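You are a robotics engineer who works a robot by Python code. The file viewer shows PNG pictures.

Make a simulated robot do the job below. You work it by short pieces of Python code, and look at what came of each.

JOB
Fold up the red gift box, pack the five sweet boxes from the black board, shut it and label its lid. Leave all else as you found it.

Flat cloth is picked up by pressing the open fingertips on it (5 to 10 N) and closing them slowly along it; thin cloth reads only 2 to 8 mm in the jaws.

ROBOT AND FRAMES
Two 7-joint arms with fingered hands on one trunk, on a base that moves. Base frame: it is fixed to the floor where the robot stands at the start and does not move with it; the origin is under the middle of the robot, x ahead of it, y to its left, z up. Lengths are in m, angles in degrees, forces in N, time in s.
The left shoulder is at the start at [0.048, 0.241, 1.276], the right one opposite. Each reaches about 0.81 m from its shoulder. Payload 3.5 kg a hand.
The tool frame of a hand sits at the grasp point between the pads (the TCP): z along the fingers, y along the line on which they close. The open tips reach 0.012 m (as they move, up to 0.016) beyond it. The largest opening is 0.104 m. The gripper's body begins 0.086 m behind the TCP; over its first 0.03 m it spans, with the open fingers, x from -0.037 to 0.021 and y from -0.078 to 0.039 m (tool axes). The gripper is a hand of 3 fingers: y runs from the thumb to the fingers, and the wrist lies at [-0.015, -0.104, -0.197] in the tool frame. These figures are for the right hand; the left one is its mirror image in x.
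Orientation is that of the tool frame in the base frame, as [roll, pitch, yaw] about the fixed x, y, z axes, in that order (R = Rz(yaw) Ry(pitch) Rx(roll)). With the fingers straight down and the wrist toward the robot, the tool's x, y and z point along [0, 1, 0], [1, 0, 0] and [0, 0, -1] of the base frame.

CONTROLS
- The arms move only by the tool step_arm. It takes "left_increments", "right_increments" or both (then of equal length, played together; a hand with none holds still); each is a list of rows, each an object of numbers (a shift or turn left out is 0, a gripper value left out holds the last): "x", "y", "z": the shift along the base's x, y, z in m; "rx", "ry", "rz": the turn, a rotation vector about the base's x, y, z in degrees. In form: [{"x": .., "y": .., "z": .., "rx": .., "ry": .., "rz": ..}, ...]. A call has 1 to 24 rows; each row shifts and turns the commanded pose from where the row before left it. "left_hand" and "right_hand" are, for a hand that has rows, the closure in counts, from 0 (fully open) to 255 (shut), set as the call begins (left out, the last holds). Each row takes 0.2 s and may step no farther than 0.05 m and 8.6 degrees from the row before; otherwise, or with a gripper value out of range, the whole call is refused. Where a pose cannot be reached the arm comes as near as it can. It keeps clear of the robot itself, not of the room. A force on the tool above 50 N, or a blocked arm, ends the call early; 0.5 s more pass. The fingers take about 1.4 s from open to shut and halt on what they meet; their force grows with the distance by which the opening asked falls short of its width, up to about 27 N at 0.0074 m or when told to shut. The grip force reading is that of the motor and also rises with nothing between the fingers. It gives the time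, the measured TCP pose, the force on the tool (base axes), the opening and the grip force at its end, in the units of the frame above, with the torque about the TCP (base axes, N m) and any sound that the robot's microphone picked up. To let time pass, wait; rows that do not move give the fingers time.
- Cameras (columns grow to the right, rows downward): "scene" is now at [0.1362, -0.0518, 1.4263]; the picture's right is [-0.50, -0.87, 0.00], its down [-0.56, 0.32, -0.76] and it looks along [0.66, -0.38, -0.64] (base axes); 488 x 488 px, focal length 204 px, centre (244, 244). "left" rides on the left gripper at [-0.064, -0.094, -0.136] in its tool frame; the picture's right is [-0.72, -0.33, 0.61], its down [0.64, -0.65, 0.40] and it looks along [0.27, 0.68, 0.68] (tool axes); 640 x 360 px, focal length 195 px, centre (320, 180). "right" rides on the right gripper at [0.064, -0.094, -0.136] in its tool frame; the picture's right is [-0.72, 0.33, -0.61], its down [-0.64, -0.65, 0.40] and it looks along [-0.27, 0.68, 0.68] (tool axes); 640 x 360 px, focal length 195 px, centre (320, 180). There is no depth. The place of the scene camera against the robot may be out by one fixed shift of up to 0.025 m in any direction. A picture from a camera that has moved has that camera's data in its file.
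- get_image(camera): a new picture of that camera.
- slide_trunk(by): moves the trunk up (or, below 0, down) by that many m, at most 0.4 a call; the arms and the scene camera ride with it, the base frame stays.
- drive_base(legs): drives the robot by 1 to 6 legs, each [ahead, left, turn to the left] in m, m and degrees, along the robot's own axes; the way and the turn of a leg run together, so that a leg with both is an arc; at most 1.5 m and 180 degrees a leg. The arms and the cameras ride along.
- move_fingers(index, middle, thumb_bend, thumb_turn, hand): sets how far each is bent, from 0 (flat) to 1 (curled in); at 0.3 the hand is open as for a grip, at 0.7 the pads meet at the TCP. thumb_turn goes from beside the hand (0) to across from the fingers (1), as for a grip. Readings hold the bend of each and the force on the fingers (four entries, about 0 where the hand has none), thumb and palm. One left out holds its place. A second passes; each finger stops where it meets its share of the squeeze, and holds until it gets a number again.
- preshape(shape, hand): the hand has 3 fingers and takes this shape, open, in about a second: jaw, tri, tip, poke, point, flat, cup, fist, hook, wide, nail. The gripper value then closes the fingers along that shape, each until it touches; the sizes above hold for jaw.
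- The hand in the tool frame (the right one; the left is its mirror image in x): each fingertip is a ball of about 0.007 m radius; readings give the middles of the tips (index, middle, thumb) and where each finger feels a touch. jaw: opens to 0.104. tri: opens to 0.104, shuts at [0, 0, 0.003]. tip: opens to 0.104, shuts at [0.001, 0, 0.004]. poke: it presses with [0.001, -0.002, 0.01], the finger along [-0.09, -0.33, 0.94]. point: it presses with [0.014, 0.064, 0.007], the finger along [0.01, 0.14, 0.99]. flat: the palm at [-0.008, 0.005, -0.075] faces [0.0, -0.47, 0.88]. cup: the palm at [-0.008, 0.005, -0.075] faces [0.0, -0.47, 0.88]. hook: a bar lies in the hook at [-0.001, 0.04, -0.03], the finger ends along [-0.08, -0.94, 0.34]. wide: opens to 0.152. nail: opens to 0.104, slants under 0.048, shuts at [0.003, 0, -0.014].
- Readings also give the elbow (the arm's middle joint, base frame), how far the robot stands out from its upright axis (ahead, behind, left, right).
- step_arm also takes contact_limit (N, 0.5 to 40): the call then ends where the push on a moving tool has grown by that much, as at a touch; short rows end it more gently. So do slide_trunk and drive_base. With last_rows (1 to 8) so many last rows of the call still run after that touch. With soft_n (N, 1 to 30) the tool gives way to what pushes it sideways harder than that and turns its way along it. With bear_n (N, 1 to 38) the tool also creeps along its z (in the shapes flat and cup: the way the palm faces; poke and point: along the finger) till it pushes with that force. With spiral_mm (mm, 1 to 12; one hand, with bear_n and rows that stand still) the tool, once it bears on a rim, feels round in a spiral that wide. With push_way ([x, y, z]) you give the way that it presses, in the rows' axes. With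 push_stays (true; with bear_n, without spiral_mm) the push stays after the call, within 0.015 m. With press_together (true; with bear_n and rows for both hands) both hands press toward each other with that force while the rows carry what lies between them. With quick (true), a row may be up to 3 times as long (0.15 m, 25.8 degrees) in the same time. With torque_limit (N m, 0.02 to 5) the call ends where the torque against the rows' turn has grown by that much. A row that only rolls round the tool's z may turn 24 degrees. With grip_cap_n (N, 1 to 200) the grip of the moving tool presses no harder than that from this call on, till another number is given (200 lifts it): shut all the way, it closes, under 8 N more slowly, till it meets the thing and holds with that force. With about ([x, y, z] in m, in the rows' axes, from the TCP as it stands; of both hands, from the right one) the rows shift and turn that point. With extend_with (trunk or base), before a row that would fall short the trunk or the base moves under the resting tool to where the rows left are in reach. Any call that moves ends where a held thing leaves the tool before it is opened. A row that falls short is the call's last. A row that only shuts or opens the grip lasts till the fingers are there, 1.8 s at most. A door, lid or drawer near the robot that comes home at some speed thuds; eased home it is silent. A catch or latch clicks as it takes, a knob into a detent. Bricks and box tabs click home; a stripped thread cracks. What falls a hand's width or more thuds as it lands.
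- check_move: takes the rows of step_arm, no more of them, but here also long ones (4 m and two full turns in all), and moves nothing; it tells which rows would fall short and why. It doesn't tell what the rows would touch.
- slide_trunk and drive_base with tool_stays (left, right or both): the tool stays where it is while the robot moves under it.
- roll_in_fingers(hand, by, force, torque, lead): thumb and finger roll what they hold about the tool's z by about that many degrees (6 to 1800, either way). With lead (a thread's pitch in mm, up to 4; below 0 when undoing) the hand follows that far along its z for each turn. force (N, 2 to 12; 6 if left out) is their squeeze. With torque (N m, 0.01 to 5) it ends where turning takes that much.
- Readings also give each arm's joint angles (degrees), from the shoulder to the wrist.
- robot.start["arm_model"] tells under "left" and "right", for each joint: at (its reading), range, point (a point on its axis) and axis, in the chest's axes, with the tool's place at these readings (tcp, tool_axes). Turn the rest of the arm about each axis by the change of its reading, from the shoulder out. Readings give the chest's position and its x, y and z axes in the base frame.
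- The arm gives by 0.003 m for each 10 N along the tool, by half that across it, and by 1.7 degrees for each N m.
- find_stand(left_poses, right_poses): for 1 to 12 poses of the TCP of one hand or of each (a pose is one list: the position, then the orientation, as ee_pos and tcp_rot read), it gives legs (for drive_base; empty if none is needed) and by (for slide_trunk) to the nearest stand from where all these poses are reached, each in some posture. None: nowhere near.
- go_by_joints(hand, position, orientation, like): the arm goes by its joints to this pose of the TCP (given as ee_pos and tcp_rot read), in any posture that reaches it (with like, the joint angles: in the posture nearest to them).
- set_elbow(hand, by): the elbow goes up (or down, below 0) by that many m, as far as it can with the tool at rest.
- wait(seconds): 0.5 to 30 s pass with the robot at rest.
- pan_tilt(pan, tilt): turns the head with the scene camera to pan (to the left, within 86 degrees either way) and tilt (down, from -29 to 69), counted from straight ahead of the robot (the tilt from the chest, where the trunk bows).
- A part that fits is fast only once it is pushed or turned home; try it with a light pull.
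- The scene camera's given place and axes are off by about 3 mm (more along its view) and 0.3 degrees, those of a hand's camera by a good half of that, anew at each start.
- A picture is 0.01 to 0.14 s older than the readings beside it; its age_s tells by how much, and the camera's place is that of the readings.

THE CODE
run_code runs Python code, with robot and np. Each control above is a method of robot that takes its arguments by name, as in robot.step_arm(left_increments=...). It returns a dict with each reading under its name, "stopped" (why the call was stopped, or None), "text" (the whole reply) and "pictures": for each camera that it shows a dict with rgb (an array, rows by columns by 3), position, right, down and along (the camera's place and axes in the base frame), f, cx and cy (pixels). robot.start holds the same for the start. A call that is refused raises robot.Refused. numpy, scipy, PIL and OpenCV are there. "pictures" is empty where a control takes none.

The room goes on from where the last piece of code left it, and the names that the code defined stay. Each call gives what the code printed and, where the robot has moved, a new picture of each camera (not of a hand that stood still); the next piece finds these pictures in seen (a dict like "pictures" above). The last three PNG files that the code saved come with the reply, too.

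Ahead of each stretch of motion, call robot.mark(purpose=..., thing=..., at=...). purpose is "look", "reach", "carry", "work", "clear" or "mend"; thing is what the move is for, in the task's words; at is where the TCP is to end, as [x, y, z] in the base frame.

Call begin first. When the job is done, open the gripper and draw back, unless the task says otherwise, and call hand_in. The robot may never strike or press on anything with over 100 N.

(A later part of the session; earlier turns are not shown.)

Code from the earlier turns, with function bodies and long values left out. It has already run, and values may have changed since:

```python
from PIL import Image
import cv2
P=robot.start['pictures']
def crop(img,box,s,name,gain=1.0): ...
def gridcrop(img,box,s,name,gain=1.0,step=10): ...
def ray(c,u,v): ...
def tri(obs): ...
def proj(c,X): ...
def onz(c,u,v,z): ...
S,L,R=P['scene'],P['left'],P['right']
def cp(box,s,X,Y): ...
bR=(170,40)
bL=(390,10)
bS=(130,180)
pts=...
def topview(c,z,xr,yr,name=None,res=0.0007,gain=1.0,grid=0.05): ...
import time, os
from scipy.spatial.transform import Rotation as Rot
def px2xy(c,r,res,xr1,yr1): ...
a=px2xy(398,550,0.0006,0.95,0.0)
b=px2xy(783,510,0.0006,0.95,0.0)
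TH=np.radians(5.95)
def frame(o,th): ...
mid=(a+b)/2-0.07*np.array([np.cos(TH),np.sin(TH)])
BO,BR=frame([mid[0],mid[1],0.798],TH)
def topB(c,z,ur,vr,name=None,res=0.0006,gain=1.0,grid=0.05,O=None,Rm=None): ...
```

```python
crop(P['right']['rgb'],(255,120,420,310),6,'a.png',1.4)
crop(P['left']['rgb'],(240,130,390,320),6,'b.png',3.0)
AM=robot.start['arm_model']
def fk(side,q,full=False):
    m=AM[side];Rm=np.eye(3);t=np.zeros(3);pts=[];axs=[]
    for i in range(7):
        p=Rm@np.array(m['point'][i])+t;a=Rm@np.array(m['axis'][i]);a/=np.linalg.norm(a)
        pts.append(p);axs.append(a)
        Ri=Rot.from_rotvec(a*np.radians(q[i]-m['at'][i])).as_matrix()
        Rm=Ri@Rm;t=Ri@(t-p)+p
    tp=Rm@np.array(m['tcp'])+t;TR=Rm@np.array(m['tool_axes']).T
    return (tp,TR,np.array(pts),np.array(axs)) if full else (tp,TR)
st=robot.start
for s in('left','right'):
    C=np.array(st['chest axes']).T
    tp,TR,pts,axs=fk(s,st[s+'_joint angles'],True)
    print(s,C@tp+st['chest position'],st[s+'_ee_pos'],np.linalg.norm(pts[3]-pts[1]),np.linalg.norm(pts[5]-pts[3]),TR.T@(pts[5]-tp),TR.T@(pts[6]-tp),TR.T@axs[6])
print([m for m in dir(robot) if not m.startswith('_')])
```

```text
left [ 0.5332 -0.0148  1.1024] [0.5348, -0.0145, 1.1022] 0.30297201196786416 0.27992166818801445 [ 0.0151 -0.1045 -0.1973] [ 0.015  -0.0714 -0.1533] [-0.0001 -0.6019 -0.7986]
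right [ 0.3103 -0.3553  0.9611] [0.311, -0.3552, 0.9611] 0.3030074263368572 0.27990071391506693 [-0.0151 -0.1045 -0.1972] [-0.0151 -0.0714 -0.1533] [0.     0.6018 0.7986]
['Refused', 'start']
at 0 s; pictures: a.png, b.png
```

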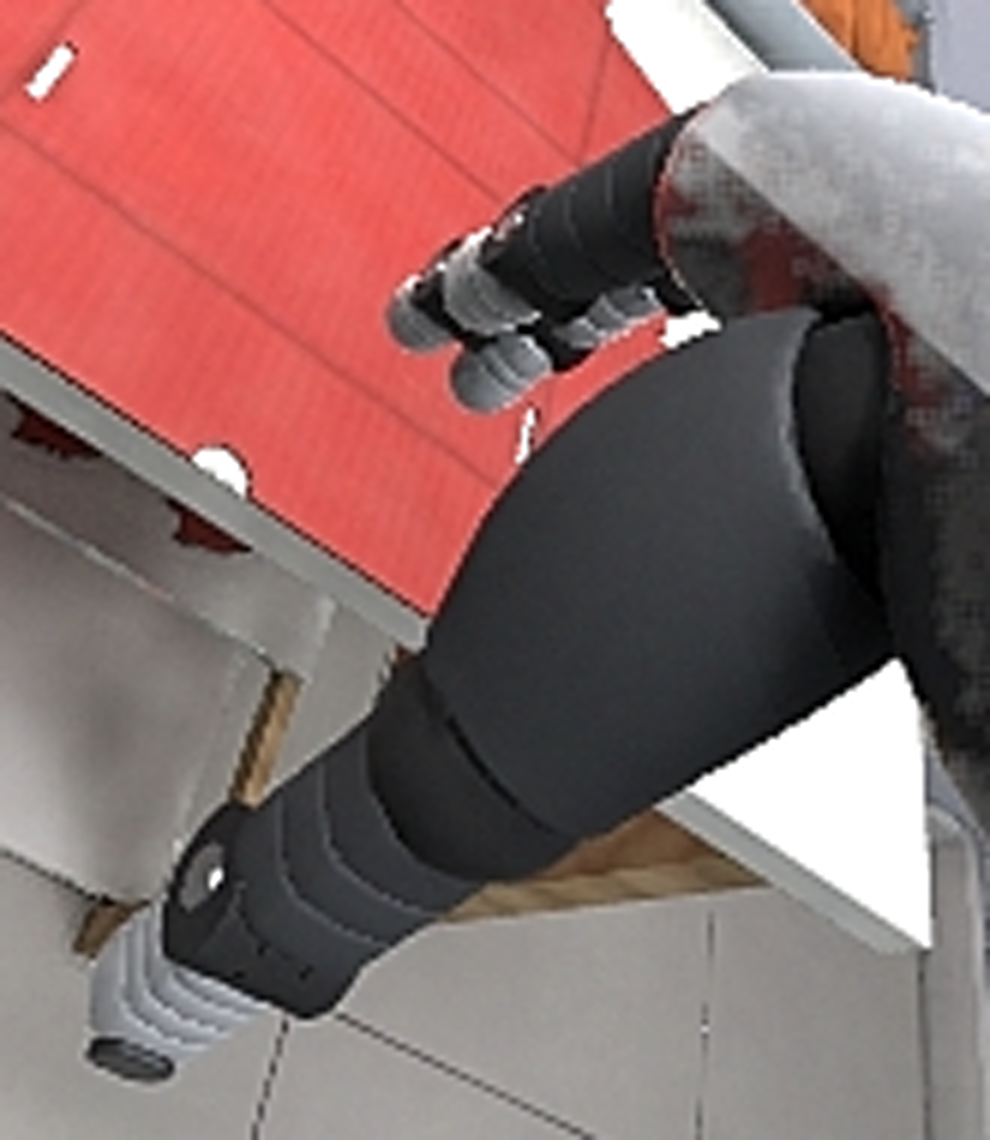

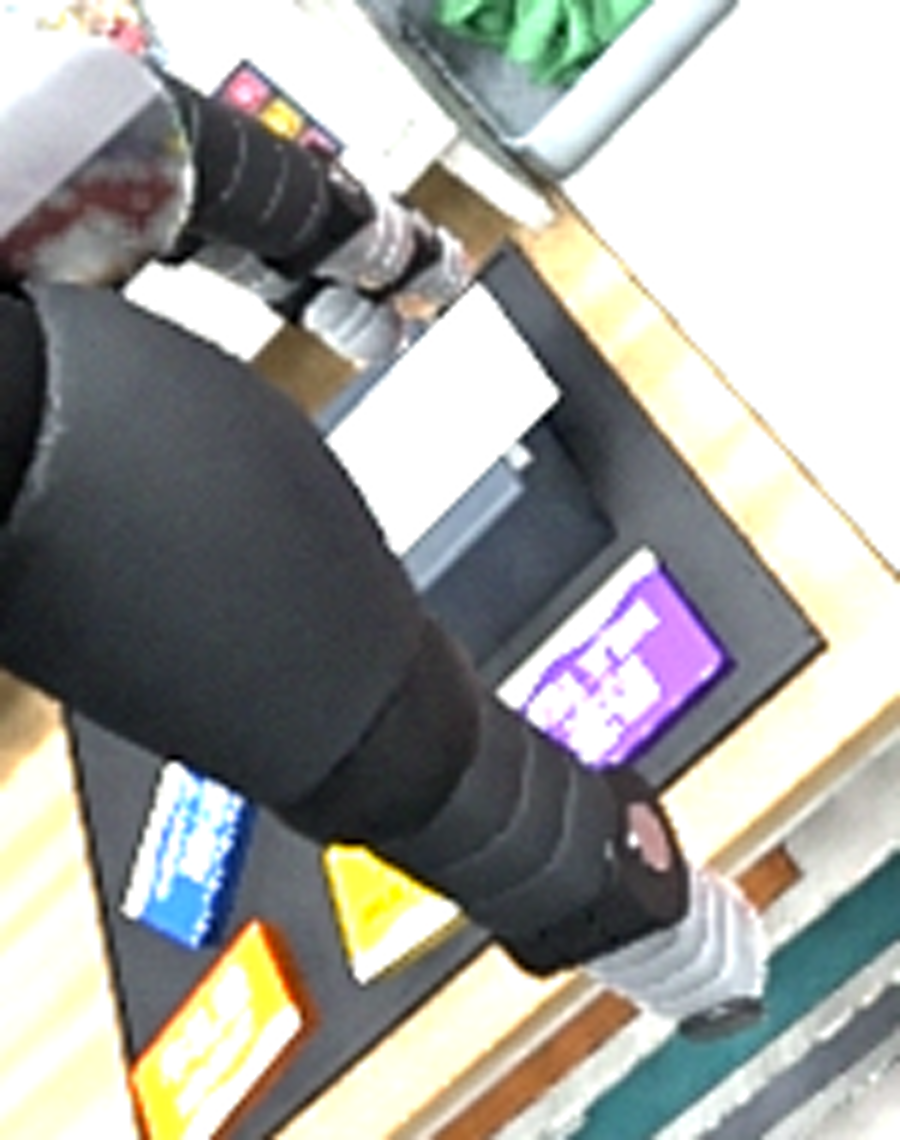

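```python
def ori(z,y):
    z=np.array(z,float);z/=np.linalg.norm(z);y=np.array(y,float);y-=z*(y@z);y/=np.linalg.norm(y)
    return np.stack([np.cross(y,z),y,z],1)
def ik(side,p,Rt,q0,it=60,center=0.02):
    rg=np.array(AM[side]['range']);q=np.array(q0,float);mid=rg.mean(1);hw=(rg[:,1]-rg[:,0])/2
    for k in range(it):
        tp,TR,pts,axs=fk(side,q,True)
        e=np.r_[p-tp,0.3*Rot.from_matrix(Rt@TR.T).as_rotvec()]
        J=np.r_[np.cross(axs,tp-pts).T,0.3*axs.T]
        Ji=J.T@np.linalg.inv(J@J.T+1e-4*np.eye(6))
        g=-center*((q-mid)/hw)**5*(k<it-10)*5
        dq=Ji@e+(np.eye(7)-Ji@J)@g
        n=np.abs(dq).max()
        if n>0.3:dq*=0.3/n
        q=np.clip(q+np.degrees(dq),rg[:,0],rg[:,1])
    tp,TR,pts,axs=fk(side,q,True)
    return q,np.linalg.norm(p-tp),np.degrees(np.linalg.norm(Rot.from_matrix(Rt@TR.T).as_rotvec())),pts[3]
C0=np.array(st['chest axes']).T
def test(side,pB,RB,ru,dz,rv=0,q0=None):
    cp_=np.array([ru+0.0273,rv,1.2778+dz-0.798])
    p=C0.T@(np.array(pB)-cp_);Rt=C0.T@RB
    q,e,er,el=ik(side,p,Rt,q0 if q0 is not None else ([20,40,-20,100,0,-60,0] if side=='left' else [20,40,20,100,0,-60,0]))
    rg=np.array(AM[side]['range'])
    return q.round(0),round(e,3),round(er,1),round(np.minimum(q-rg[:,0],rg[:,1]-q).min()),(C0@el+cp_).round(2)
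s=np.sqrt(.5)
poses={
'Lhold':('left',[-0.05,0.02,0.012],ori([0,0,-1],[0.5,-0.87,0])),
'Rscoop lid fingers':('right',[0.17,-0.125,0.05],ori([0,s,-s],[0,-s,-s])),
'Rscoop lid thumb':('right',[0.17,-0.125,0.05],ori([0,s,-s],[0,s,s])),
'Rpinch lid up':('right',[0.03,-0.14,0.15],ori([0,1,0],[1,0,0])),
'Rpinch lid over':('right',[-0.07,-0.14,0.12],ori([0,1,0],[s,0,s])),
'Rfront thumb':('right',[-0.13,-0.03,0.04],ori([s,0,-s],[s,0,s])),
'Rside fingers':('right',[-0.04,-0.22,0.05],ori([0,s,-s],[0,-s,-s])),
'Rside thumb':('right',[-0.04,-0.22,0.05],ori([0,s,-s],[0,s,s])),
'Rside in':('right',[-0.04,-0.1,0.03],ori([0,0,-1],[0,1,0])),
'Rside in rev':('right',[-0.04,-0.1,0.03],ori([0,0,-1],[0,-1,0])),
}
for ru,dz in((-0.45,0),(-0.45,-0.1),(-0.52,-0.1)):
    print(ru,dz)
    for k,(sd,p,Rm) in poses.items(): print('  ',k,*test(sd,p,Rm,ru,dz))
```

```text
-0.45 0
   Lhold [ 24.  19. -48.  96.  36. -59. -14.] 0.0 0.0 42 [-0.29  0.32  0.21]
   Rscoop lid fingers [ 72.  -5.  27.   2. -20. -69.  92.] 0.017 1.0 0 [-0.11 -0.23  0.39]
   Rscoop lid thumb [  52.   12.  -24.   24.  109.  -87. -111.] 0.109 2.5 22 [-0.16 -0.29  0.3 ]
   Rpinch lid up [ 11.   4.  13.  79.  94. -67.  -4.] 0.0 0.0 27 [-0.34 -0.27  0.18]
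   Rpinch lid over [  6.   5.  13.  62. 123. -90. -67.] 0.0 0.0 25 [-0.36 -0.27  0.18]
   Rfront thumb [-36. -18. -21.  98.  21.  25. -45.] 0.0 0.0 5 [-0.57 -0.14  0.25]
   Rside fingers [  16.   -5.   13.  102.    1. -113.   79.] 0.0 0.0 2 [-0.32 -0.22  0.19]
   Rside thumb [  29.   28.  -16.   45.  113.  -96. -114.] 0.0 0.0 19 [-0.27 -0.37  0.24]
   Rside in [ 33.  28. -46.  89.  69. -69. -57.] 0.0 0.0 46 [-0.25 -0.36  0.25]
   Rside in rev [  20.  -20.  -23.   76.  -48. -112.  107.] 0.0 0.0 3 [-0.3  -0.12  0.22]
-0.45 -0.1
   Lhold [ 32.  22. -49. 111.  40. -74.  -3.] 0.0 0.0 33 [-0.25  0.33  0.13]
   Rscoop lid fingers [ 67. -11.  19.  34. -13. -95.  89.] 0.0 0.0 12 [-0.12 -0.19  0.27]
   Rscoop lid thumb [  62.   12.  -22.   19.  107.  -91. -105.] 0.065 1.4 17 [-0.14 -0.29  0.24]
   Rpinch lid up [ 10.   7.  11.  99.  88. -64.  18.] 0.0 0.0 30 [-0.34 -0.28  0.08]
   Rpinch lid over [ -1.   4.  14.  91. 122. -78. -47.] 0.0 0.0 27 [-0.4  -0.27  0.08]
   Rfront thumb [-50. -23. -26. 120.   3.  10. -40.] 0.014 3.7 0 [-0.61 -0.11  0.2 ]
   Rside fingers [  37.  -23.   37.  114.  -42. -115.   43.] 0.084 13.7 0 [-0.23 -0.14  0.15]
   Rside thumb [ 22.  36. -11.  74. 119. -90. -93.] 0.0 0.0 25 [-0.3  -0.41  0.15]
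   Rside in [ 42.  34. -48. 102.  76. -75. -43.] 0.0 0.0 40 [-0.23 -0.39  0.18]
   Rside in rev [  21.  -23.  -19.   90.  -64. -115.   88.] 0.049 7.3 0 [-0.3  -0.11  0.12]
-0.52 -0.1
   Lhold [ 41.  18. -48.  94.  46. -70. -12.] 0.0 0.0 41 [-0.28  0.31  0.15]
   Rscoop lid fingers [ 83.  -5.  28.   2. -18. -78.  93.] 0.053 3.3 0 [-0.17 -0.23  0.34]
   Rscoop lid thumb [  69.    9.  -22.    8.  106.  -90. -109.] 0.119 3.6 6 [-0.19 -0.28  0.27]
   Rpinch lid up [ 24.   6.  12.  82.  86. -66.  13.] 0.0 0.0 29 [-0.35 -0.28  0.11]
   Rpinch lid over [ 13.   4.  13.  76. 119. -79. -49.] 0.0 0.0 27 [-0.4  -0.27  0.09]
   Rfront thumb [-37. -23. -19. 116. -47.   2.   9.] 0.039 10.7 0 [-0.63 -0.11  0.15]
   Rside fingers [  45.  -23.   38.   95.  -37. -115.   53.] 0.019 3.0 0 [-0.27 -0.14  0.18]
   Rside thumb [ 41.  29. -18.  48. 116. -96. -99.] 0.0 0.0 19 [-0.29 -0.38  0.18]
   Rside in [ 51.  27. -49.  83.  79. -76. -53.] 0.0 0.0 39 [-0.26 -0.36  0.2 ]
   Rside in rev [  37.  -23.  -14.   71.  -53. -115.   96.] 0.027 3.0 0 [-0.3  -0.12  0.16]
at 0 s; pictures: none, as the robot has not moved
```

```python
LAST=robot.start
def show(r,keys=('ee_pos','tcp_rot','wrist_force','width')):
    global LAST
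    LAST=r
    print('t',r['time_s'],'stopped:',r['stopped'])
    for s in('left','right'):
        if s+'_ee_pos' in r:
            p=toB(r[s+'_ee_pos']);Rm=BR.T@eul(r[s+'_tcp_rot'])
            print(s[0].upper(),'B',p,'z',Rm[:,2].round(2),'y',Rm[:,1].round(2),'F',(BR.T@np.array(r[s+'_wrist_force'])).round(1),'w',r[s+'_width'],'ff',r[s+'_finger forces'],'q',np.round(r[s+'_joint angles']))
def eul(e): return Rot.from_euler('xyz',e,degrees=True).as_matrix()
def toB(p): return BR.T@(np.array(p)-BO)
def toW(p): return BR@np.array(p,float)+BO
def leg_to(x,y,h):
    x0,y0,h0=LAST['robot x, y, heading']
    d=Rot.from_euler('z',-h0,degrees=True).as_matrix()[:2,:2]@np.array([x-x0,y-y0]);th=np.radians(h-h0)
    V=np.eye(2) if abs(th)<1e-4 else np.array([[np.sin(th),np.cos(th)-1],[1-np.cos(th),np.sin(th)]])/th
    a=np.linalg.solve(V,d);return [float(a[0]),float(a[1]),float(h-h0)]
g=toW([-0.49,0,0]);leg=leg_to(g[0],g[1],5.95);print(leg)
robot.mark(purpose='reach',thing='red gift box',at=toW([0.045,-0.01,0.304]).tolist())
r=robot.drive_base(legs=[leg]);show(r)
r=robot.pan_tilt(pan=0,tilt=42);show(r);print(r['text'])
```

```text
[0.05338621366361721, -0.4119185753843036, 5.8500000000000005]
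t 2.7 stopped: None
L B [ 0.0423 -0.0139  0.3052] z [ 0.  0. -1.] y [ 1. -0.  0.] F [-0.5  0.7  0.9] w 0.1036 ff [0.0, 0.0, 0.1, 0.0, 0.0, 0.1] q [  63.   -5.  -44.   90.   12. -108.   47.]
R B [-0.1811 -0.3544  0.163 ] z [-0. -0. -1.] y [ 1. -0.  0.] F [-0.7  0.1  0.4] w 0.1035 ff [0.1, 0.1, 0.0, 0.0, 0.0, 0.0] q [-34.  50.  24. 144.  38. -70.  29.]
t 4.0 stopped: None
L B [ 0.0431 -0.0146  0.3041] z [ 0. -0. -1.] y [ 1. -0.  0.] F [-0.7 -0.3 -0.1] w 0.1036 ff [0.0, 0.0, 0.0, 0.0, 0.0, 0.1] q [  63.   -5.  -44.   90.   12. -108.   47.]
R B [-0.1822 -0.3553  0.1627] z [ 0. -0. -1.] y [ 1. -0.  0.] F [-0.1  0.4  0.8] w 0.1035 ff [0.0, 0.1, 0.1, 0.0, 0.0, 0.0] q [-34.  50.  24. 144.  38. -70.  29.]
time_s: 4.0
left_ee_pos: [0.6068, -0.3716, 1.1021]
left_tcp_rot: [179.9, 0.0, 95.7]
left_wrist_force: [-0.7, -0.4, -0.1]
left_wrist_torque: [-0.02, 0.03, 0.0]
left_width: 0.1036
left_finger_force: 0.1
left_shape: jaw
left_bend: [0.3, 0.3, 0.3, 0.97]
left_finger forces: [0.0, 0.0, 0.0, 0.0, 0.0, 0.1]
left_fingertips: [[-0.0059, 0.0577, 0.0035], [0.0108, 0.0595, 0.0041], [-0.0004, -0.0587, 0.003]]
left_joint angles: [62.6, -5.0, -43.8, 89.7, 11.7, -108.3, 46.6]
left_elbow: [0.3653, -0.1862, 1.1351]
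right_ee_pos: [0.418, -0.7338, 0.9607]
right_tcp_rot: [180.0, 0.0, 95.9]
right_wrist_force: [-0.1, 0.4, 0.8]
right_wrist_torque: [-0.01, 0.01, 0.0]
right_width: 0.1035
right_finger_force: 0.1
right_shape: jaw
right_bend: [0.3, 0.3, 0.3, 0.97]
right_finger forces: [0.0, 0.1, 0.1, 0.0, 0.0, 0.0]
right_fingertips: [[0.0058, 0.0571, 0.0031], [-0.0107, 0.0584, 0.0042], [-0.0003, -0.0591, 0.0022]]
right_joint angles: [-34.2, 49.7, 24.4, 143.6, 37.7, -69.7, 29.0]
right_elbow: [0.0745, -0.8923, 1.114]
trunk travel left (down, up): [-0.372, 0.383]
robot x, y, heading: [0.0736, -0.4108, 6.0]
stands out: [0.61, 0.24, 0.3, 0.555]
chest position: [0.1019, -0.4081, 1.2777]
chest axes: [[0.9918, 0.1015, -0.0774], [-0.1018, 0.9948, 0.0], [0.077, 0.0079, 0.997]]
head pan, tilt: [-0.1, 42.1]
at 4 s; pictures: scene, right, left
```

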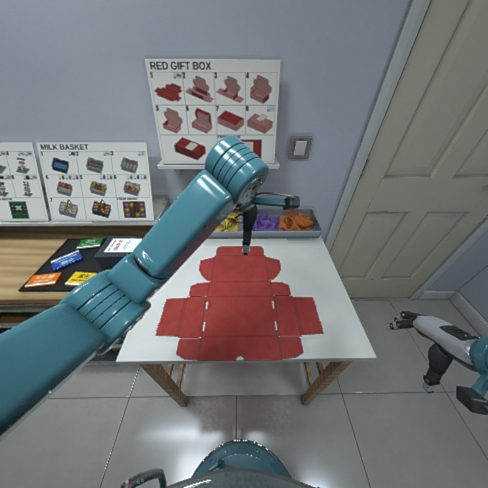

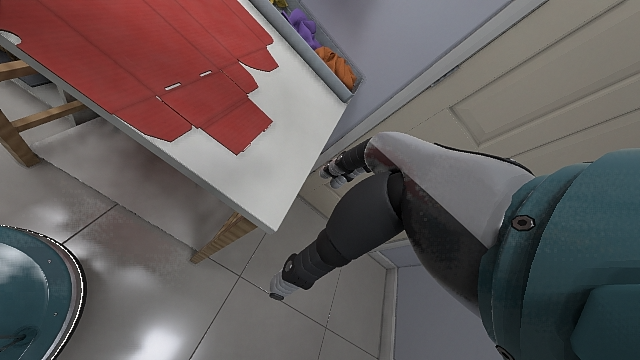

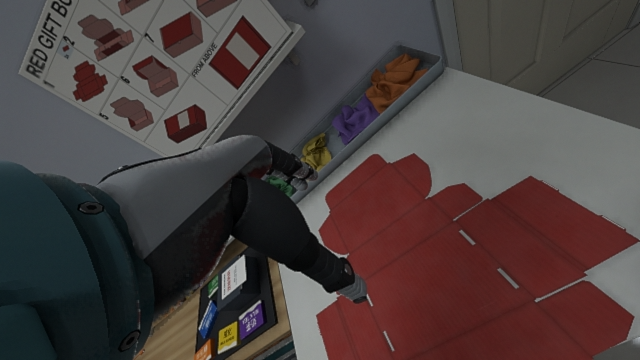

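```python
S1,L1,R1=seen['scene'],seen['left'],seen['right']
gridcrop(S1['rgb'],(135,50,295,180),7,'a.png')
gridcrop(L1['rgb'],(10,0,320,180),4,'b.png',1.9,20)
topB(L1,0.001,(-0.17,0.38),(-0.42,0.3),'c.png',res=0.0006,gain=1.7)
```

```text
at 4 s; pictures: a.png, b.png, c.png
```

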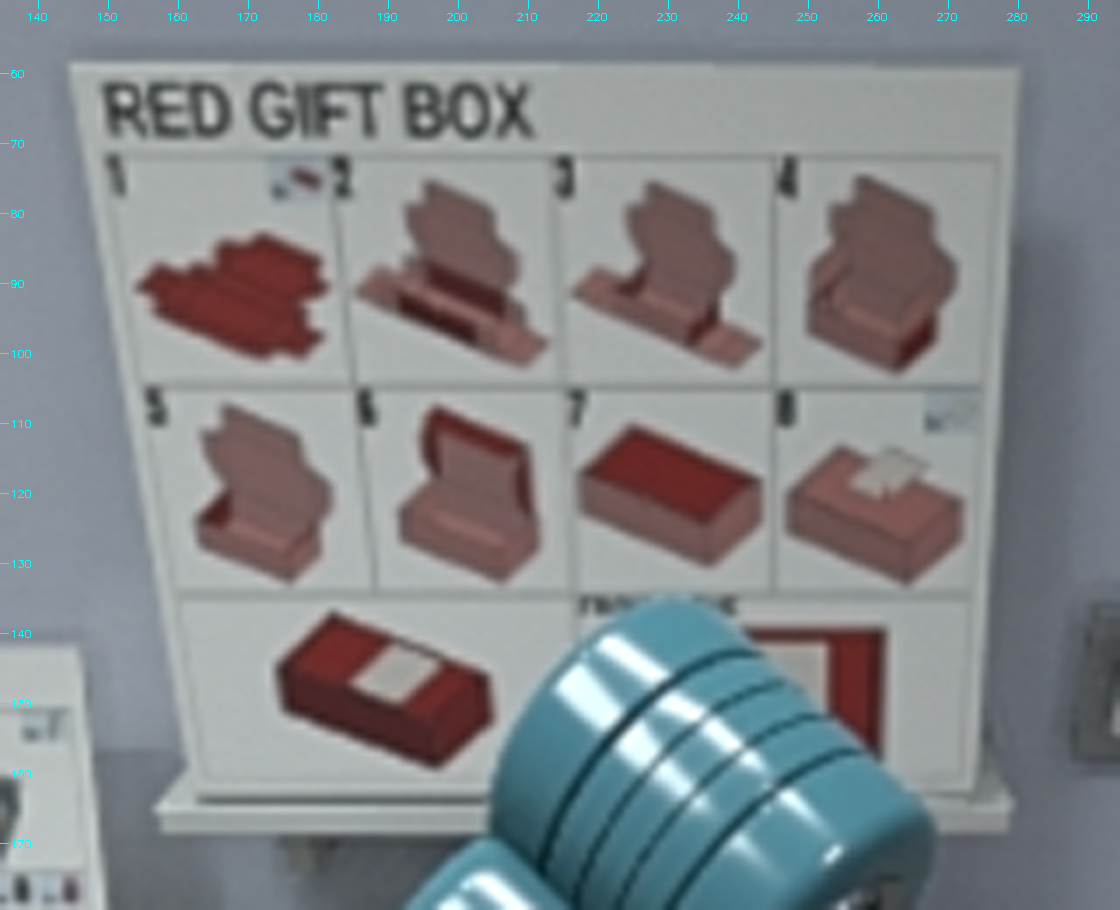

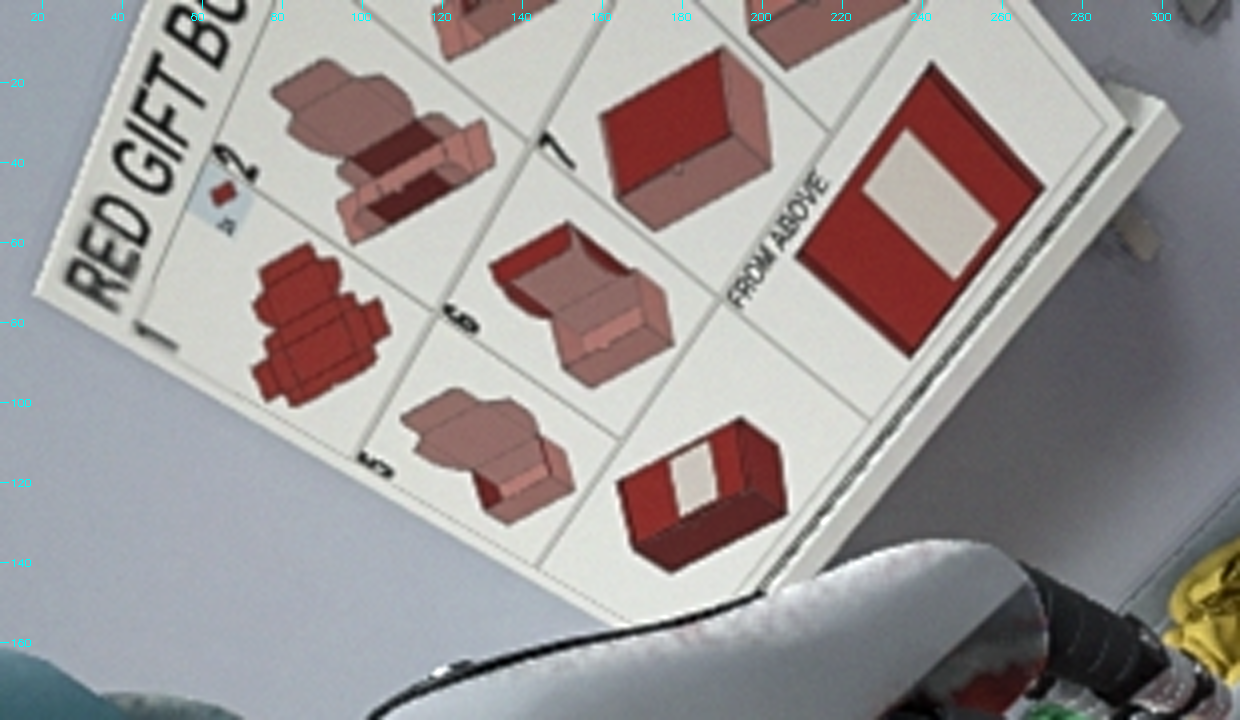

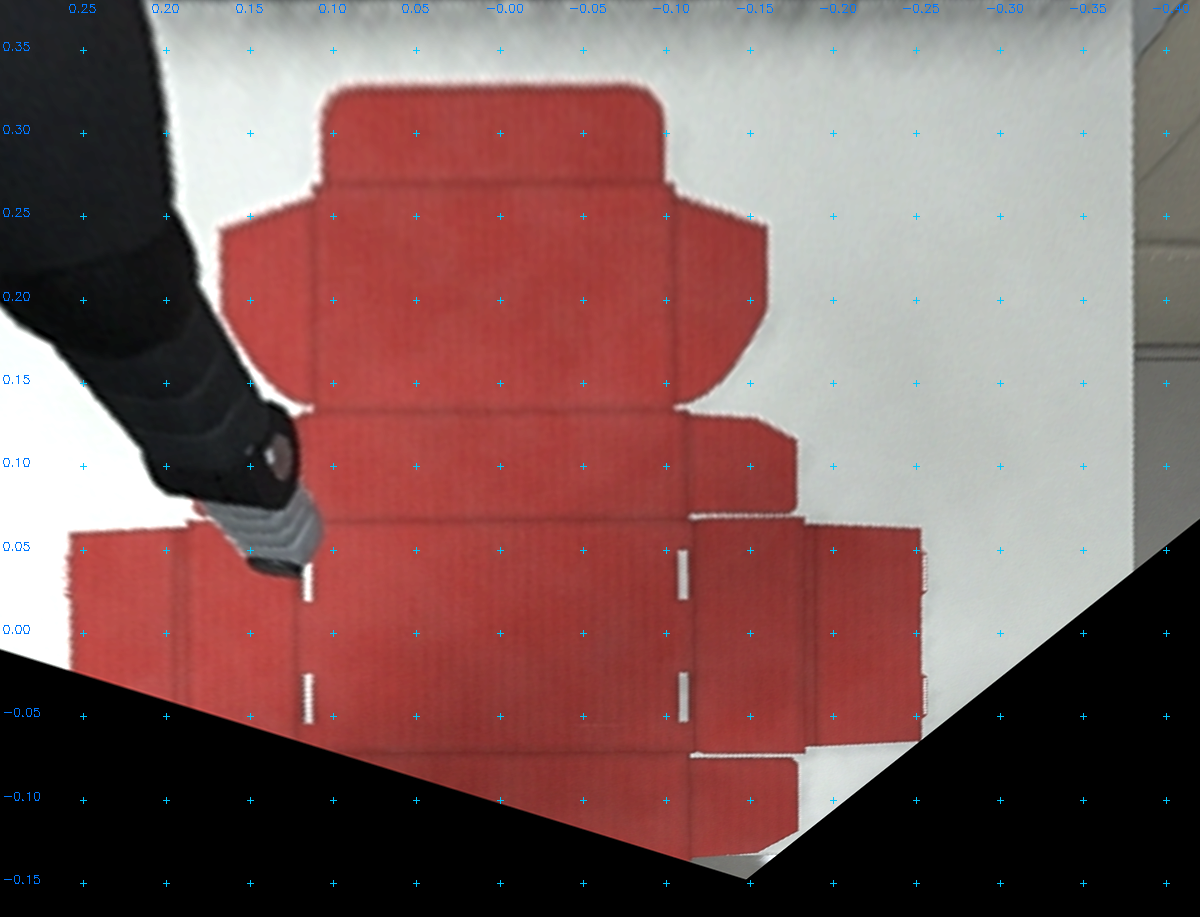

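```python
src=np.float32([[795,255],[931,62],[1045,187],[911,358]])/4+[10,0]
Wd,Hd=0.241,0.143
dst=np.float32([[0,0],[Wd,0],[Wd,Hd],[0,Hd]])*4000+100
H=cv2.getPerspectiveTransform(src.astype(np.float32)-0.5,dst.astype(np.float32))
im=cv2.warpPerspective(np.clip(L1['rgb']*1.9,0,255).astype(np.uint8),H,(1164,772),flags=cv2.INTER_CUBIC)
Image.fromarray(im).save('a.png')
lab=np.float32([[864,190],[907,130],[997,223],[955,280]])/4+[10,0]-0.5
print((cv2.perspectiveTransform(lab[None].astype(np.float32),H)[0]-100)/4000)
def rot(axis,deg): return Rot.from_rotvec(np.array(axis,float)/np.linalg.norm(axis)*np.radians(deg)).as_matrix()
for dz in(0,-0.06,-0.1):
    print(dz)
    for lean in(0,15,30):
        Rm=rot([0,1,0],-lean)@ori([0,s,-s],[0,-s,-s]);tip=np.array([0.15,-0.172,0.008])
        print(' scoop',lean,*test('right',tip-Rm@[0.006,0.059,0.003],Rm,-0.49,dz))
    print(' up',*test('right',[0.01,-0.14,0.15],ori([0,1,0],[1,0,0]),-0.49,dz))
    print(' over',*test('right',[-0.09,-0.14,0.12],ori([0,1,0],[s,0,s]),-0.49,dz))
    for yaw in(-30,-50):
        Rm=rot([0,0,1],yaw)@rot([0,1,0],-20)@ori([0,0,-1],[1,0,0])
        print(' hold',yaw,*test('left',[-0.10,0.0,0.012],Rm,-0.49,dz))
```

```text
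[[0.1022 0.016 ]
 [0.1775 0.0161]
 [0.1776 0.1284]
 [0.1007 0.1301]]
0
 scoop 0 [ 73.  -4.  28.   2. -20. -69.  91.] 0.028 1.7 0 [-0.15 -0.23  0.39]
 scoop 15 [ 48.  -7.   5.  46.  -1. -75.  89.] 0.0 0.0 16 [-0.22 -0.21  0.28]
 scoop 30 [ 33.  -3.  -5.  66.   6. -64.  92.] 0.0 0.0 20 [-0.28 -0.22  0.23]
 up [ 15.   4.  14.  74.  93. -68.  -5.] 0.0 0.0 27 [-0.36 -0.27  0.19]
 over [ 11.   5.  14.  57. 121. -91. -67.] 0.0 0.0 24 [-0.38 -0.27  0.18]
 hold -30 [  1.  13. -43. 103. -12. -38.  23.] 0.0 0.0 36 [-0.44  0.29  0.18]
 hold -50 [ 11.  22. -46. 101.  24. -32.  -6.] 0.0 0.0 43 [-0.39  0.33  0.19]
-0.06
 scoop 0 [ 79.  -4.  27.   2. -19. -75.  92.] 0.011 0.7 0 [-0.15 -0.23  0.36]
 scoop 15 [ 48.  -6.   2.  58.   2. -87.  91.] 0.0 0.0 17 [-0.21 -0.21  0.22]
 scoop 30 [ 34.  -1.  -7.  77.   7. -76.  95.] 0.0 0.0 22 [-0.27 -0.23  0.17]
 up [ 14.   6.  12.  87.  90. -65.   8.] 0.0 0.0 29 [-0.37 -0.28  0.13]
 over [  5.   4.  13.  77. 122. -83. -55.] 0.0 0.0 27 [-0.41 -0.27  0.12]
 hold -30 [  3.  14. -43. 115.  -9. -50.  21.] 0.0 0.0 29 [-0.43  0.29  0.12]
 hold -50 [ 11.  22. -42. 112.  24. -44.  -4.] 0.0 0.0 32 [-0.39  0.33  0.13]
-0.1
 scoop 0 [ 78.  -7.  26.  11. -19. -84.  91.] 0.001 0.1 9 [-0.15 -0.22  0.32]
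 scoop 15 [ 50.  -6.   1.  64.   2. -94.  92.] 0.0 0.0 17 [-0.21 -0.21  0.19]
 scoop 30 [ 36.  -1.  -7.  82.   7. -83.  96.] 0.0 0.0 22 [-0.26 -0.23  0.14]
 up [ 14.   7.  11.  95.  88. -65.  17.] 0.0 0.0 30 [-0.37 -0.28  0.09]
 over [  3.   4.  13.  87. 121. -78. -47.] 0.0 0.0 27 [-0.42 -0.27  0.08]
 hold -30 [  6.  14. -44. 122.  -7. -58.  21.] 0.0 0.0 22 [-0.42  0.3   0.08]
 hold -50 [ 13.  22. -42. 119.  24. -52.  -1.] 0.0 0.0 25 [-0.38  0.34  0.1 ]
at 4 s; pictures: a.png
```

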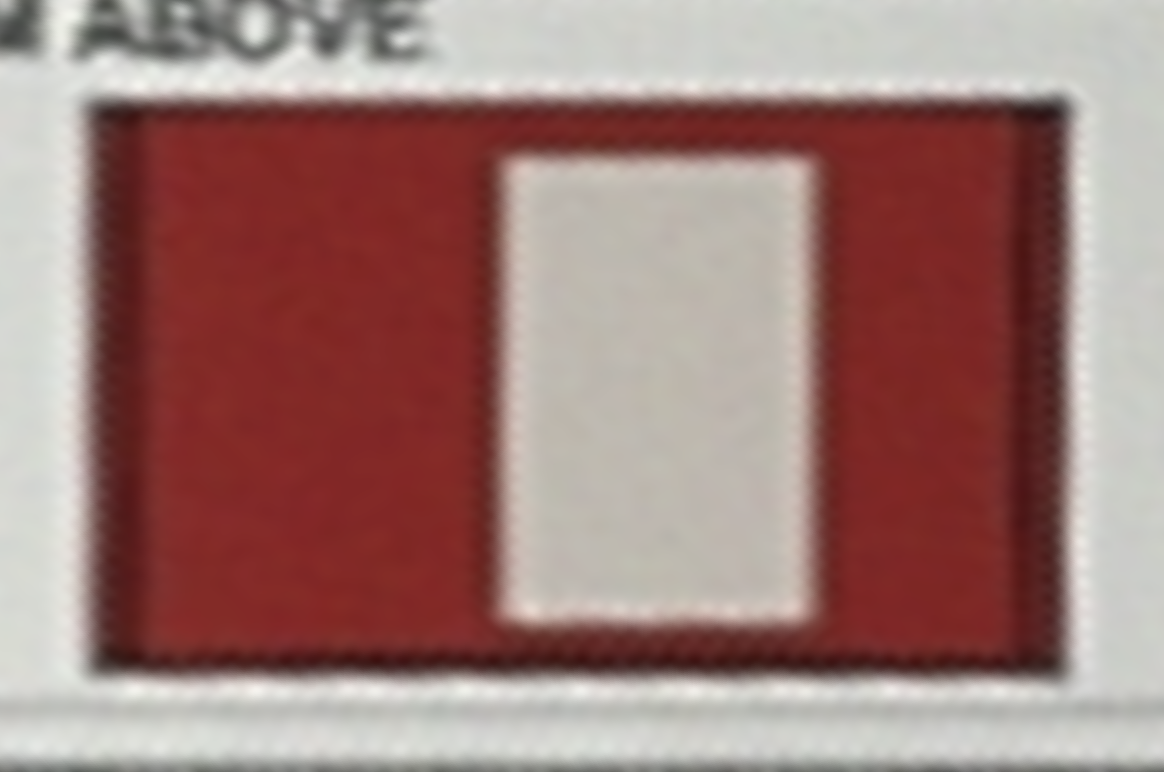

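```python
from scipy.spatial.transform import Slerp
def meas(side,r=None):
    r=LAST if r is None else r
    return toB(r[side+'_ee_pos']),BR.T@eul(r[side+'_tcp_rot'])
def tips(side,r=None):
    r=LAST if r is None else r
    p,Rm=meas(side,r);return p+np.array(r[side+'_fingertips'])@Rm.T
robot.mark(purpose='reach',thing='red gift box',at=toW([-0.10,0.08,0.0]).tolist())
r=robot.preshape(shape='flat',hand='left');show(r);print(r['left_fingertips'],r['left_bend'])
r=robot.preshape(shape='nail',hand='right');show(r);print(r['right_fingertips'],r['right_bend'],r['right_width'])
```

```text
t 4.9 stopped: None
L B [ 0.0431 -0.0146  0.3042] z [-0.  0. -1.] y [ 1. -0. -0.] F [ 0.4  0.6 -0.5] w 0.0 ff [0.1, 0.0, 0.0, 0.0, 0.0, 0.0] q [  63.   -5.  -44.   90.   12. -108.   47.]
R B [-0.1822 -0.3553  0.1627] z [ 0. -0. -1.] y [ 1. -0.  0.] F [-0.1 -0.1  0.2] w 0.1035 ff [0.0, 0.0, 0.1, 0.0, 0.0, 0.0] q [-34.  50.  24. 144.  38. -70.  29.]
[[-0.0112, 0.0929, -0.021], [0.0107, 0.1016, -0.0138], [-0.0483, 0.0524, -0.0434]] [0.01, 0.04, 0.32, 0.13]
t 5.8 stopped: None
L B [ 0.0431 -0.0146  0.3041] z [-0.  0. -1.] y [ 1. -0. -0.] F [ 0.6  0.5 -0.5] w 0.0 ff [0.0, 0.1, 0.0, 0.0, 0.0, 0.0] q [  63.   -5.  -44.   90.   12. -108.   47.]
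R B [-0.1822 -0.3553  0.1627] z [ 0. -0. -1.] y [ 1. -0.  0.] F [0.1 0.2 0. ] w 0.0987 ff [0.1, 0.1, 0.0, 0.0, 0.0, 0.1] q [-34.  50.  24. 144.  38. -70.  29.]
[[0.0012, 0.0575, 0.0036], [-0.0093, -0.0028, -0.0453], [-0.0003, -0.0591, 0.0022]] [0.31, 0.92, 0.3, 0.97] 0.0987
at 6 s; pictures: scene, right, left
```

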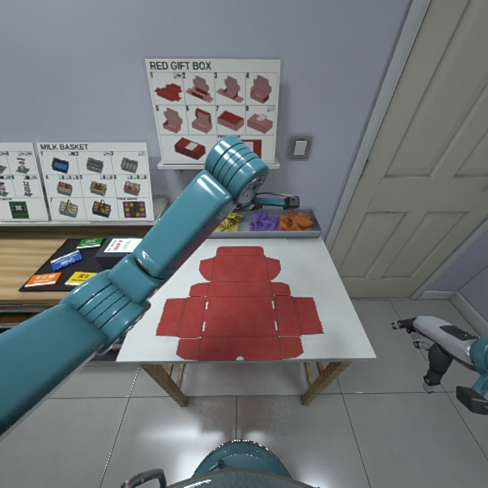

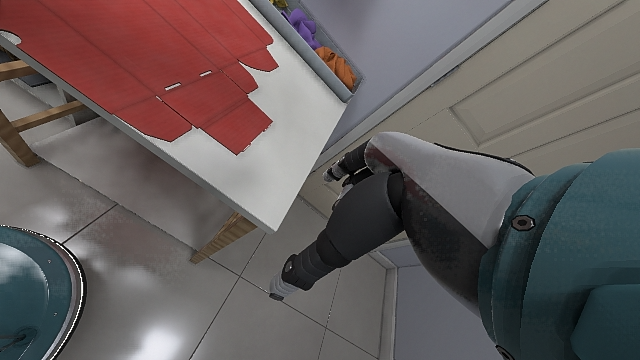

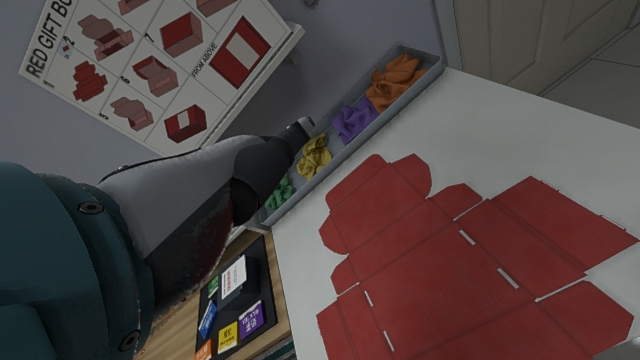

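```python
CMD={s_:meas(s_) for s_ in('left','right')}
def rotang(A,B): return np.degrees(np.linalg.norm(Rot.from_matrix(B@A.T).as_rotvec()))
def path(start,wps,n=None,dp=0.04,dr=7.0,ease=True):
    ps=[start[0]]+[np.array(w[0],float) for w in wps];Rs=[start[1]]+[w[1] for w in wps]
    c=np.cumsum([0]+[max(np.linalg.norm(ps[i+1]-ps[i])/dp,rotang(Rs[i],Rs[i+1])/dr,1e-4) for i in range(len(wps))])
    need=int(np.ceil(c[-1]+(1.0 if ease and c[-1]>2 else 0)-1e-6));n=max(need,1) if n is None else max(n,need)
    w=np.ones(n)
    if ease and n>3: w[0]=w[-1]=0.5
    t=np.minimum(np.cumsum(w)/w.sum()*c[-1],c[-1])
    sl=Slerp(c,Rot.from_matrix(np.array(Rs)));ps=np.array(ps)
    return [(np.array([np.interp(x,c,ps[:,k]) for k in range(3)]),sl(x).as_matrix()) for x in t]
def rows(start,poses):
    out=[];p0,R0=start
    for p,Rm in poses:
        d=BR@(p-p0);rv=BR@Rot.from_matrix(Rm@R0.T).as_rotvec(degrees=True)
        out.append(dict(zip(('x','y','z','rx','ry','rz'),map(float,np.r_[d,rv]))));p0,R0=p,Rm
    return out
def plan(left=None,right=None,n=None,dp=0.04,dr=7.0,ease=True,frm=None):
    W={k:v for k,v in(('left',left),('right',right)) if v is not None}
    ST={k:(meas(k) if frm=='meas' else CMD[k]) for k in W}
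    N=max(len(path(ST[k],v,n,dp,dr,ease)) for k,v in W.items())
    return ST,{k:path(ST[k],v,N,dp,dr,ease) for k,v in W.items()},N
def chk(left=None,right=None,**kw):
    ST,PP,N=plan(left,right,dp=0.1,dr=20,ease=False,frm='meas')
    r=robot.check_move(**{k+'_increments':rows(ST[k],PP[k]) for k in PP});print(r['text'])
def extra(r):
    for l in r['text'].split('\n'):
        if not any(l.startswith(k) for k in('left_','right_','time_s','trunk travel','robot x','stands out','chest','head pan')) and l.strip(): print('  >>',l)
def go(left=None,right=None,n=None,dp=0.04,dr=7.0,ease=True,frm=None,quiet=False,**kw):
    ST,PP,N=plan(left,right,n,dp,dr,ease,frm)
    RW={k:rows(ST[k],PP[k]) for k in PP}
    nch=int(np.ceil(N/24));sz=int(np.ceil(N/nch))
    for i in range(0,N,sz):
        r=robot.step_arm(**{k+'_increments':RW[k][i:i+sz] for k in RW},**kw)
        global LAST;LAST=r
        extra(r)
        if r['stopped']:break
    for k in PP:
        m=meas(k)
        CMD[k]=m if (r['stopped'] or 'bear_n' in kw or 'soft_n' in kw) else PP[k][-1]
        e=m[0]-PP[k][-1][0]
        if not quiet: print(k,'err mm',(e*1000).round(1),'deg',round(rotang(m[1],PP[k][-1][1]),1))
    if not quiet: show(r)
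    return r
def at(tipB,Rm,off): return (np.array(tipB,float)-Rm@np.array(off),Rm)
def mark(p,t,a): robot.mark(purpose=p,thing=t,at=toW(a).tolist())
DOWN=ori([0,0,-1],[1,0,0])
def align(n_tool,yaw):
    n=np.array(n_tool,float);n/=np.linalg.norm(n)
    ax=np.cross(n,[0,0,1]);A=np.eye(3) if np.linalg.norm(ax)<1e-6 else rot(ax,np.degrees(np.arccos(n[2])))
    return rot([0,0,1],yaw)@DOWN@A
LF=np.array([0.0,0.0973,-0.0174])
RLh=align([-0.27,-0.08,0.96],-40)
print((RLh@np.array(LAST['left_fingertips']).T).T)
RI=np.array([0.0012,0.0575,0.0036])
def scoopR(tilt,lean): 
    a=np.radians(tilt);return rot([0,1,0],-lean)@ori([0,np.sin(a),-np.cos(a)],[0,-np.cos(a),-np.sin(a)])
Lw=[at([-0.015,0,0.022],RLh,LF)];Rw=[at([0.15,-0.185,0.04],scoopR(42,17),RI)]
chk(Lw,Rw)
```

```text
[[ 0.0589 -0.0719  0.0235]
 [ 0.0818 -0.064   0.0299]
 [ 0.0078 -0.074   0.0383]]
every row is in reach
left fingertips at the last pose, as now bent (base frame): [[0.537, -0.37, 0.82], [0.559, -0.359, 0.826], [0.486, -0.378, 0.835]]
right fingertips at the last pose, as now bent (base frame): [[0.732, -0.531, 0.839], [0.699, -0.521, 0.91], [0.699, -0.447, 0.914]]
at 6 s; pictures: scene
```

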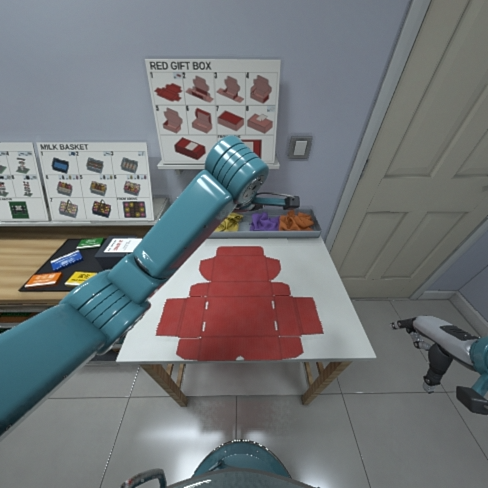

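```python
print(LAST['left_fingertips'],LAST['right_fingertips'])
ft=np.array(LAST['left_fingertips']);d=ft[1]-ft[0]
nx=-(d[1]*(-0.05)+d[2])/d[0];print(nx)
RLh=align([nx,-0.05,1],-40);LF=ft[:2].mean(0)
print((RLh@ft.T).T)
RI=np.array(LAST['right_fingertips'][0])
Lw=[at([-0.015,0,0.022],RLh,LF)];Rw=[at([0.15,-0.185,0.04],scoopR(42,17),RI)]
mark('reach','red gift box',Lw[0][0])
r=go(Lw,Rw)
print(tips('left'),tips('right'),r['chest position'])
```

```text
[[-0.0113, 0.0931, -0.0199], [0.0103, 0.1058, -0.0194], [-0.04, 0.057, -0.0464]] [[0.0012, 0.0575, 0.0036], [-0.0093, -0.0028, -0.0453], [-0.0003, -0.0591, 0.0022]]
0.006249999999999986
[[ 0.0633 -0.0677  0.0246]
 [ 0.0869 -0.0593  0.0246]
 [ 0.0163 -0.0655  0.0494]]
  >> left joints allow a turn about the tool's z of: [190.0, -90.0]
  >> right joints allow a turn about the tool's z of: [20.0, -80.0]
left err mm [-0.9 -0.7  0.7] deg 0.3
right err mm [ 1.7  0.5 -0.4] deg 0.4
t 9.3 stopped: None
L B [-0.091   0.0628 -0.0019] z [ 0.03 -0.03 -1.  ] y [ 0.77 -0.64  0.05] F [-0.2  0.2  0. ] w 0.0 ff [0.1, 0.1, 0.1, 0.0, 0.0, 0.1] q [ 31.  33. -67. 102.  19. -48.  29.]
R B [ 0.1385 -0.1442  0.0786] z [ 0.21  0.67 -0.71] y [ 0.2  -0.74 -0.64] F [-1.5  0.6 -0.3] w 0.0987 ff [0.0, 0.1, 0.0, 0.0, 0.1, 0.0] q [ 49.   5. -21.  53.  19. -78. 102.]
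[[-0.0275 -0.0049  0.0223]
 [-0.0039  0.0035  0.0222]
 [-0.0744 -0.0029  0.0472]] [[ 0.1504 -0.186   0.0402]
 [ 0.12   -0.1721  0.1119]
 [ 0.1269 -0.0982  0.1156]] [0.1019, -0.4082, 1.278]
at 9 s; pictures: scene, right, left
```

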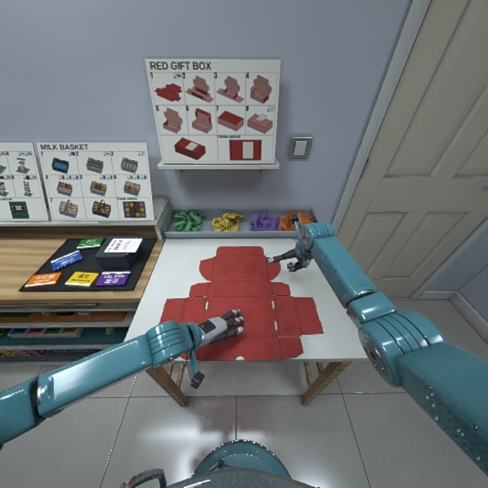

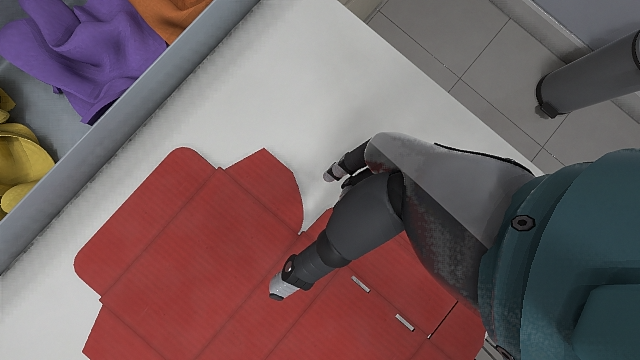

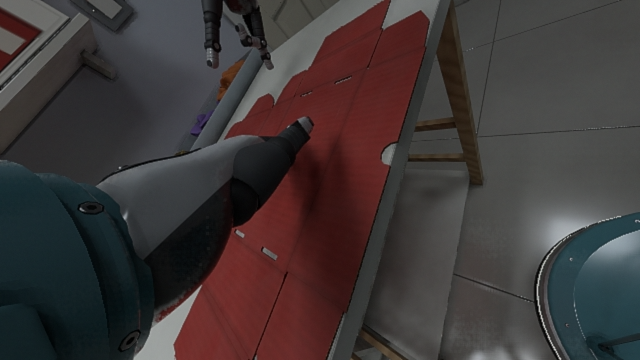

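```python
S2,L2,R2=seen['scene'],seen['left'],seen['right']
mark('work','red gift box',at([-0.075,0,0.008],RLh,LF)[0])
r=go([at([-0.015,0,0.002],RLh,LF)],dp=0.004,ease=False,contact_limit=3)
print(tips('left'))
crop(S2['rgb'],(250,215,340,290),10,'a.png',1.3)
crop(L2['rgb'],(190,0,300,90),9,'b.png',2.5)
```

```text
>> left joints allow a turn about the tool's z of: [190.0, -80.0]
  >> stopped in row 5 (left hand): the force on the tool changed by as much as was asked; the commanded pose now lies on the row's line, as far along as the tool got
left err mm [ 0.3 -1.3  8.7] deg 0.3
t 10.8 stopped: stopped in row 5 (left hand): the force on the tool changed by as much as was asked; the commanded pose now lies on the row's line, as far along as the tool got
L B [-0.0898  0.0622 -0.0139] z [ 0.04 -0.04 -1.  ] y [ 0.76 -0.64  0.05] F [-0.1  0.5  0.8] w 0.0 ff [0.1, 1.4, 0.1, 0.0, 0.0, 0.1] q [ 30.  32. -67. 100.  18. -45.  29.]
R B [ 0.1384 -0.1445  0.0787] z [ 0.21  0.67 -0.71] y [ 0.2  -0.74 -0.64] F [-0.2  0.1  0.9] w 0.0987 ff [0.0, 0.1, 0.0, 0.0, 0.0, 0.0] q [ 49.   5. -21.  53.  19. -78. 102.]
[[-0.0244 -0.0078  0.0173]
 [-0.0024  0.0037  0.0116]
 [-0.0738 -0.0033  0.0357]]
at 11 s; pictures: scene, left, a.png, b.png
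```

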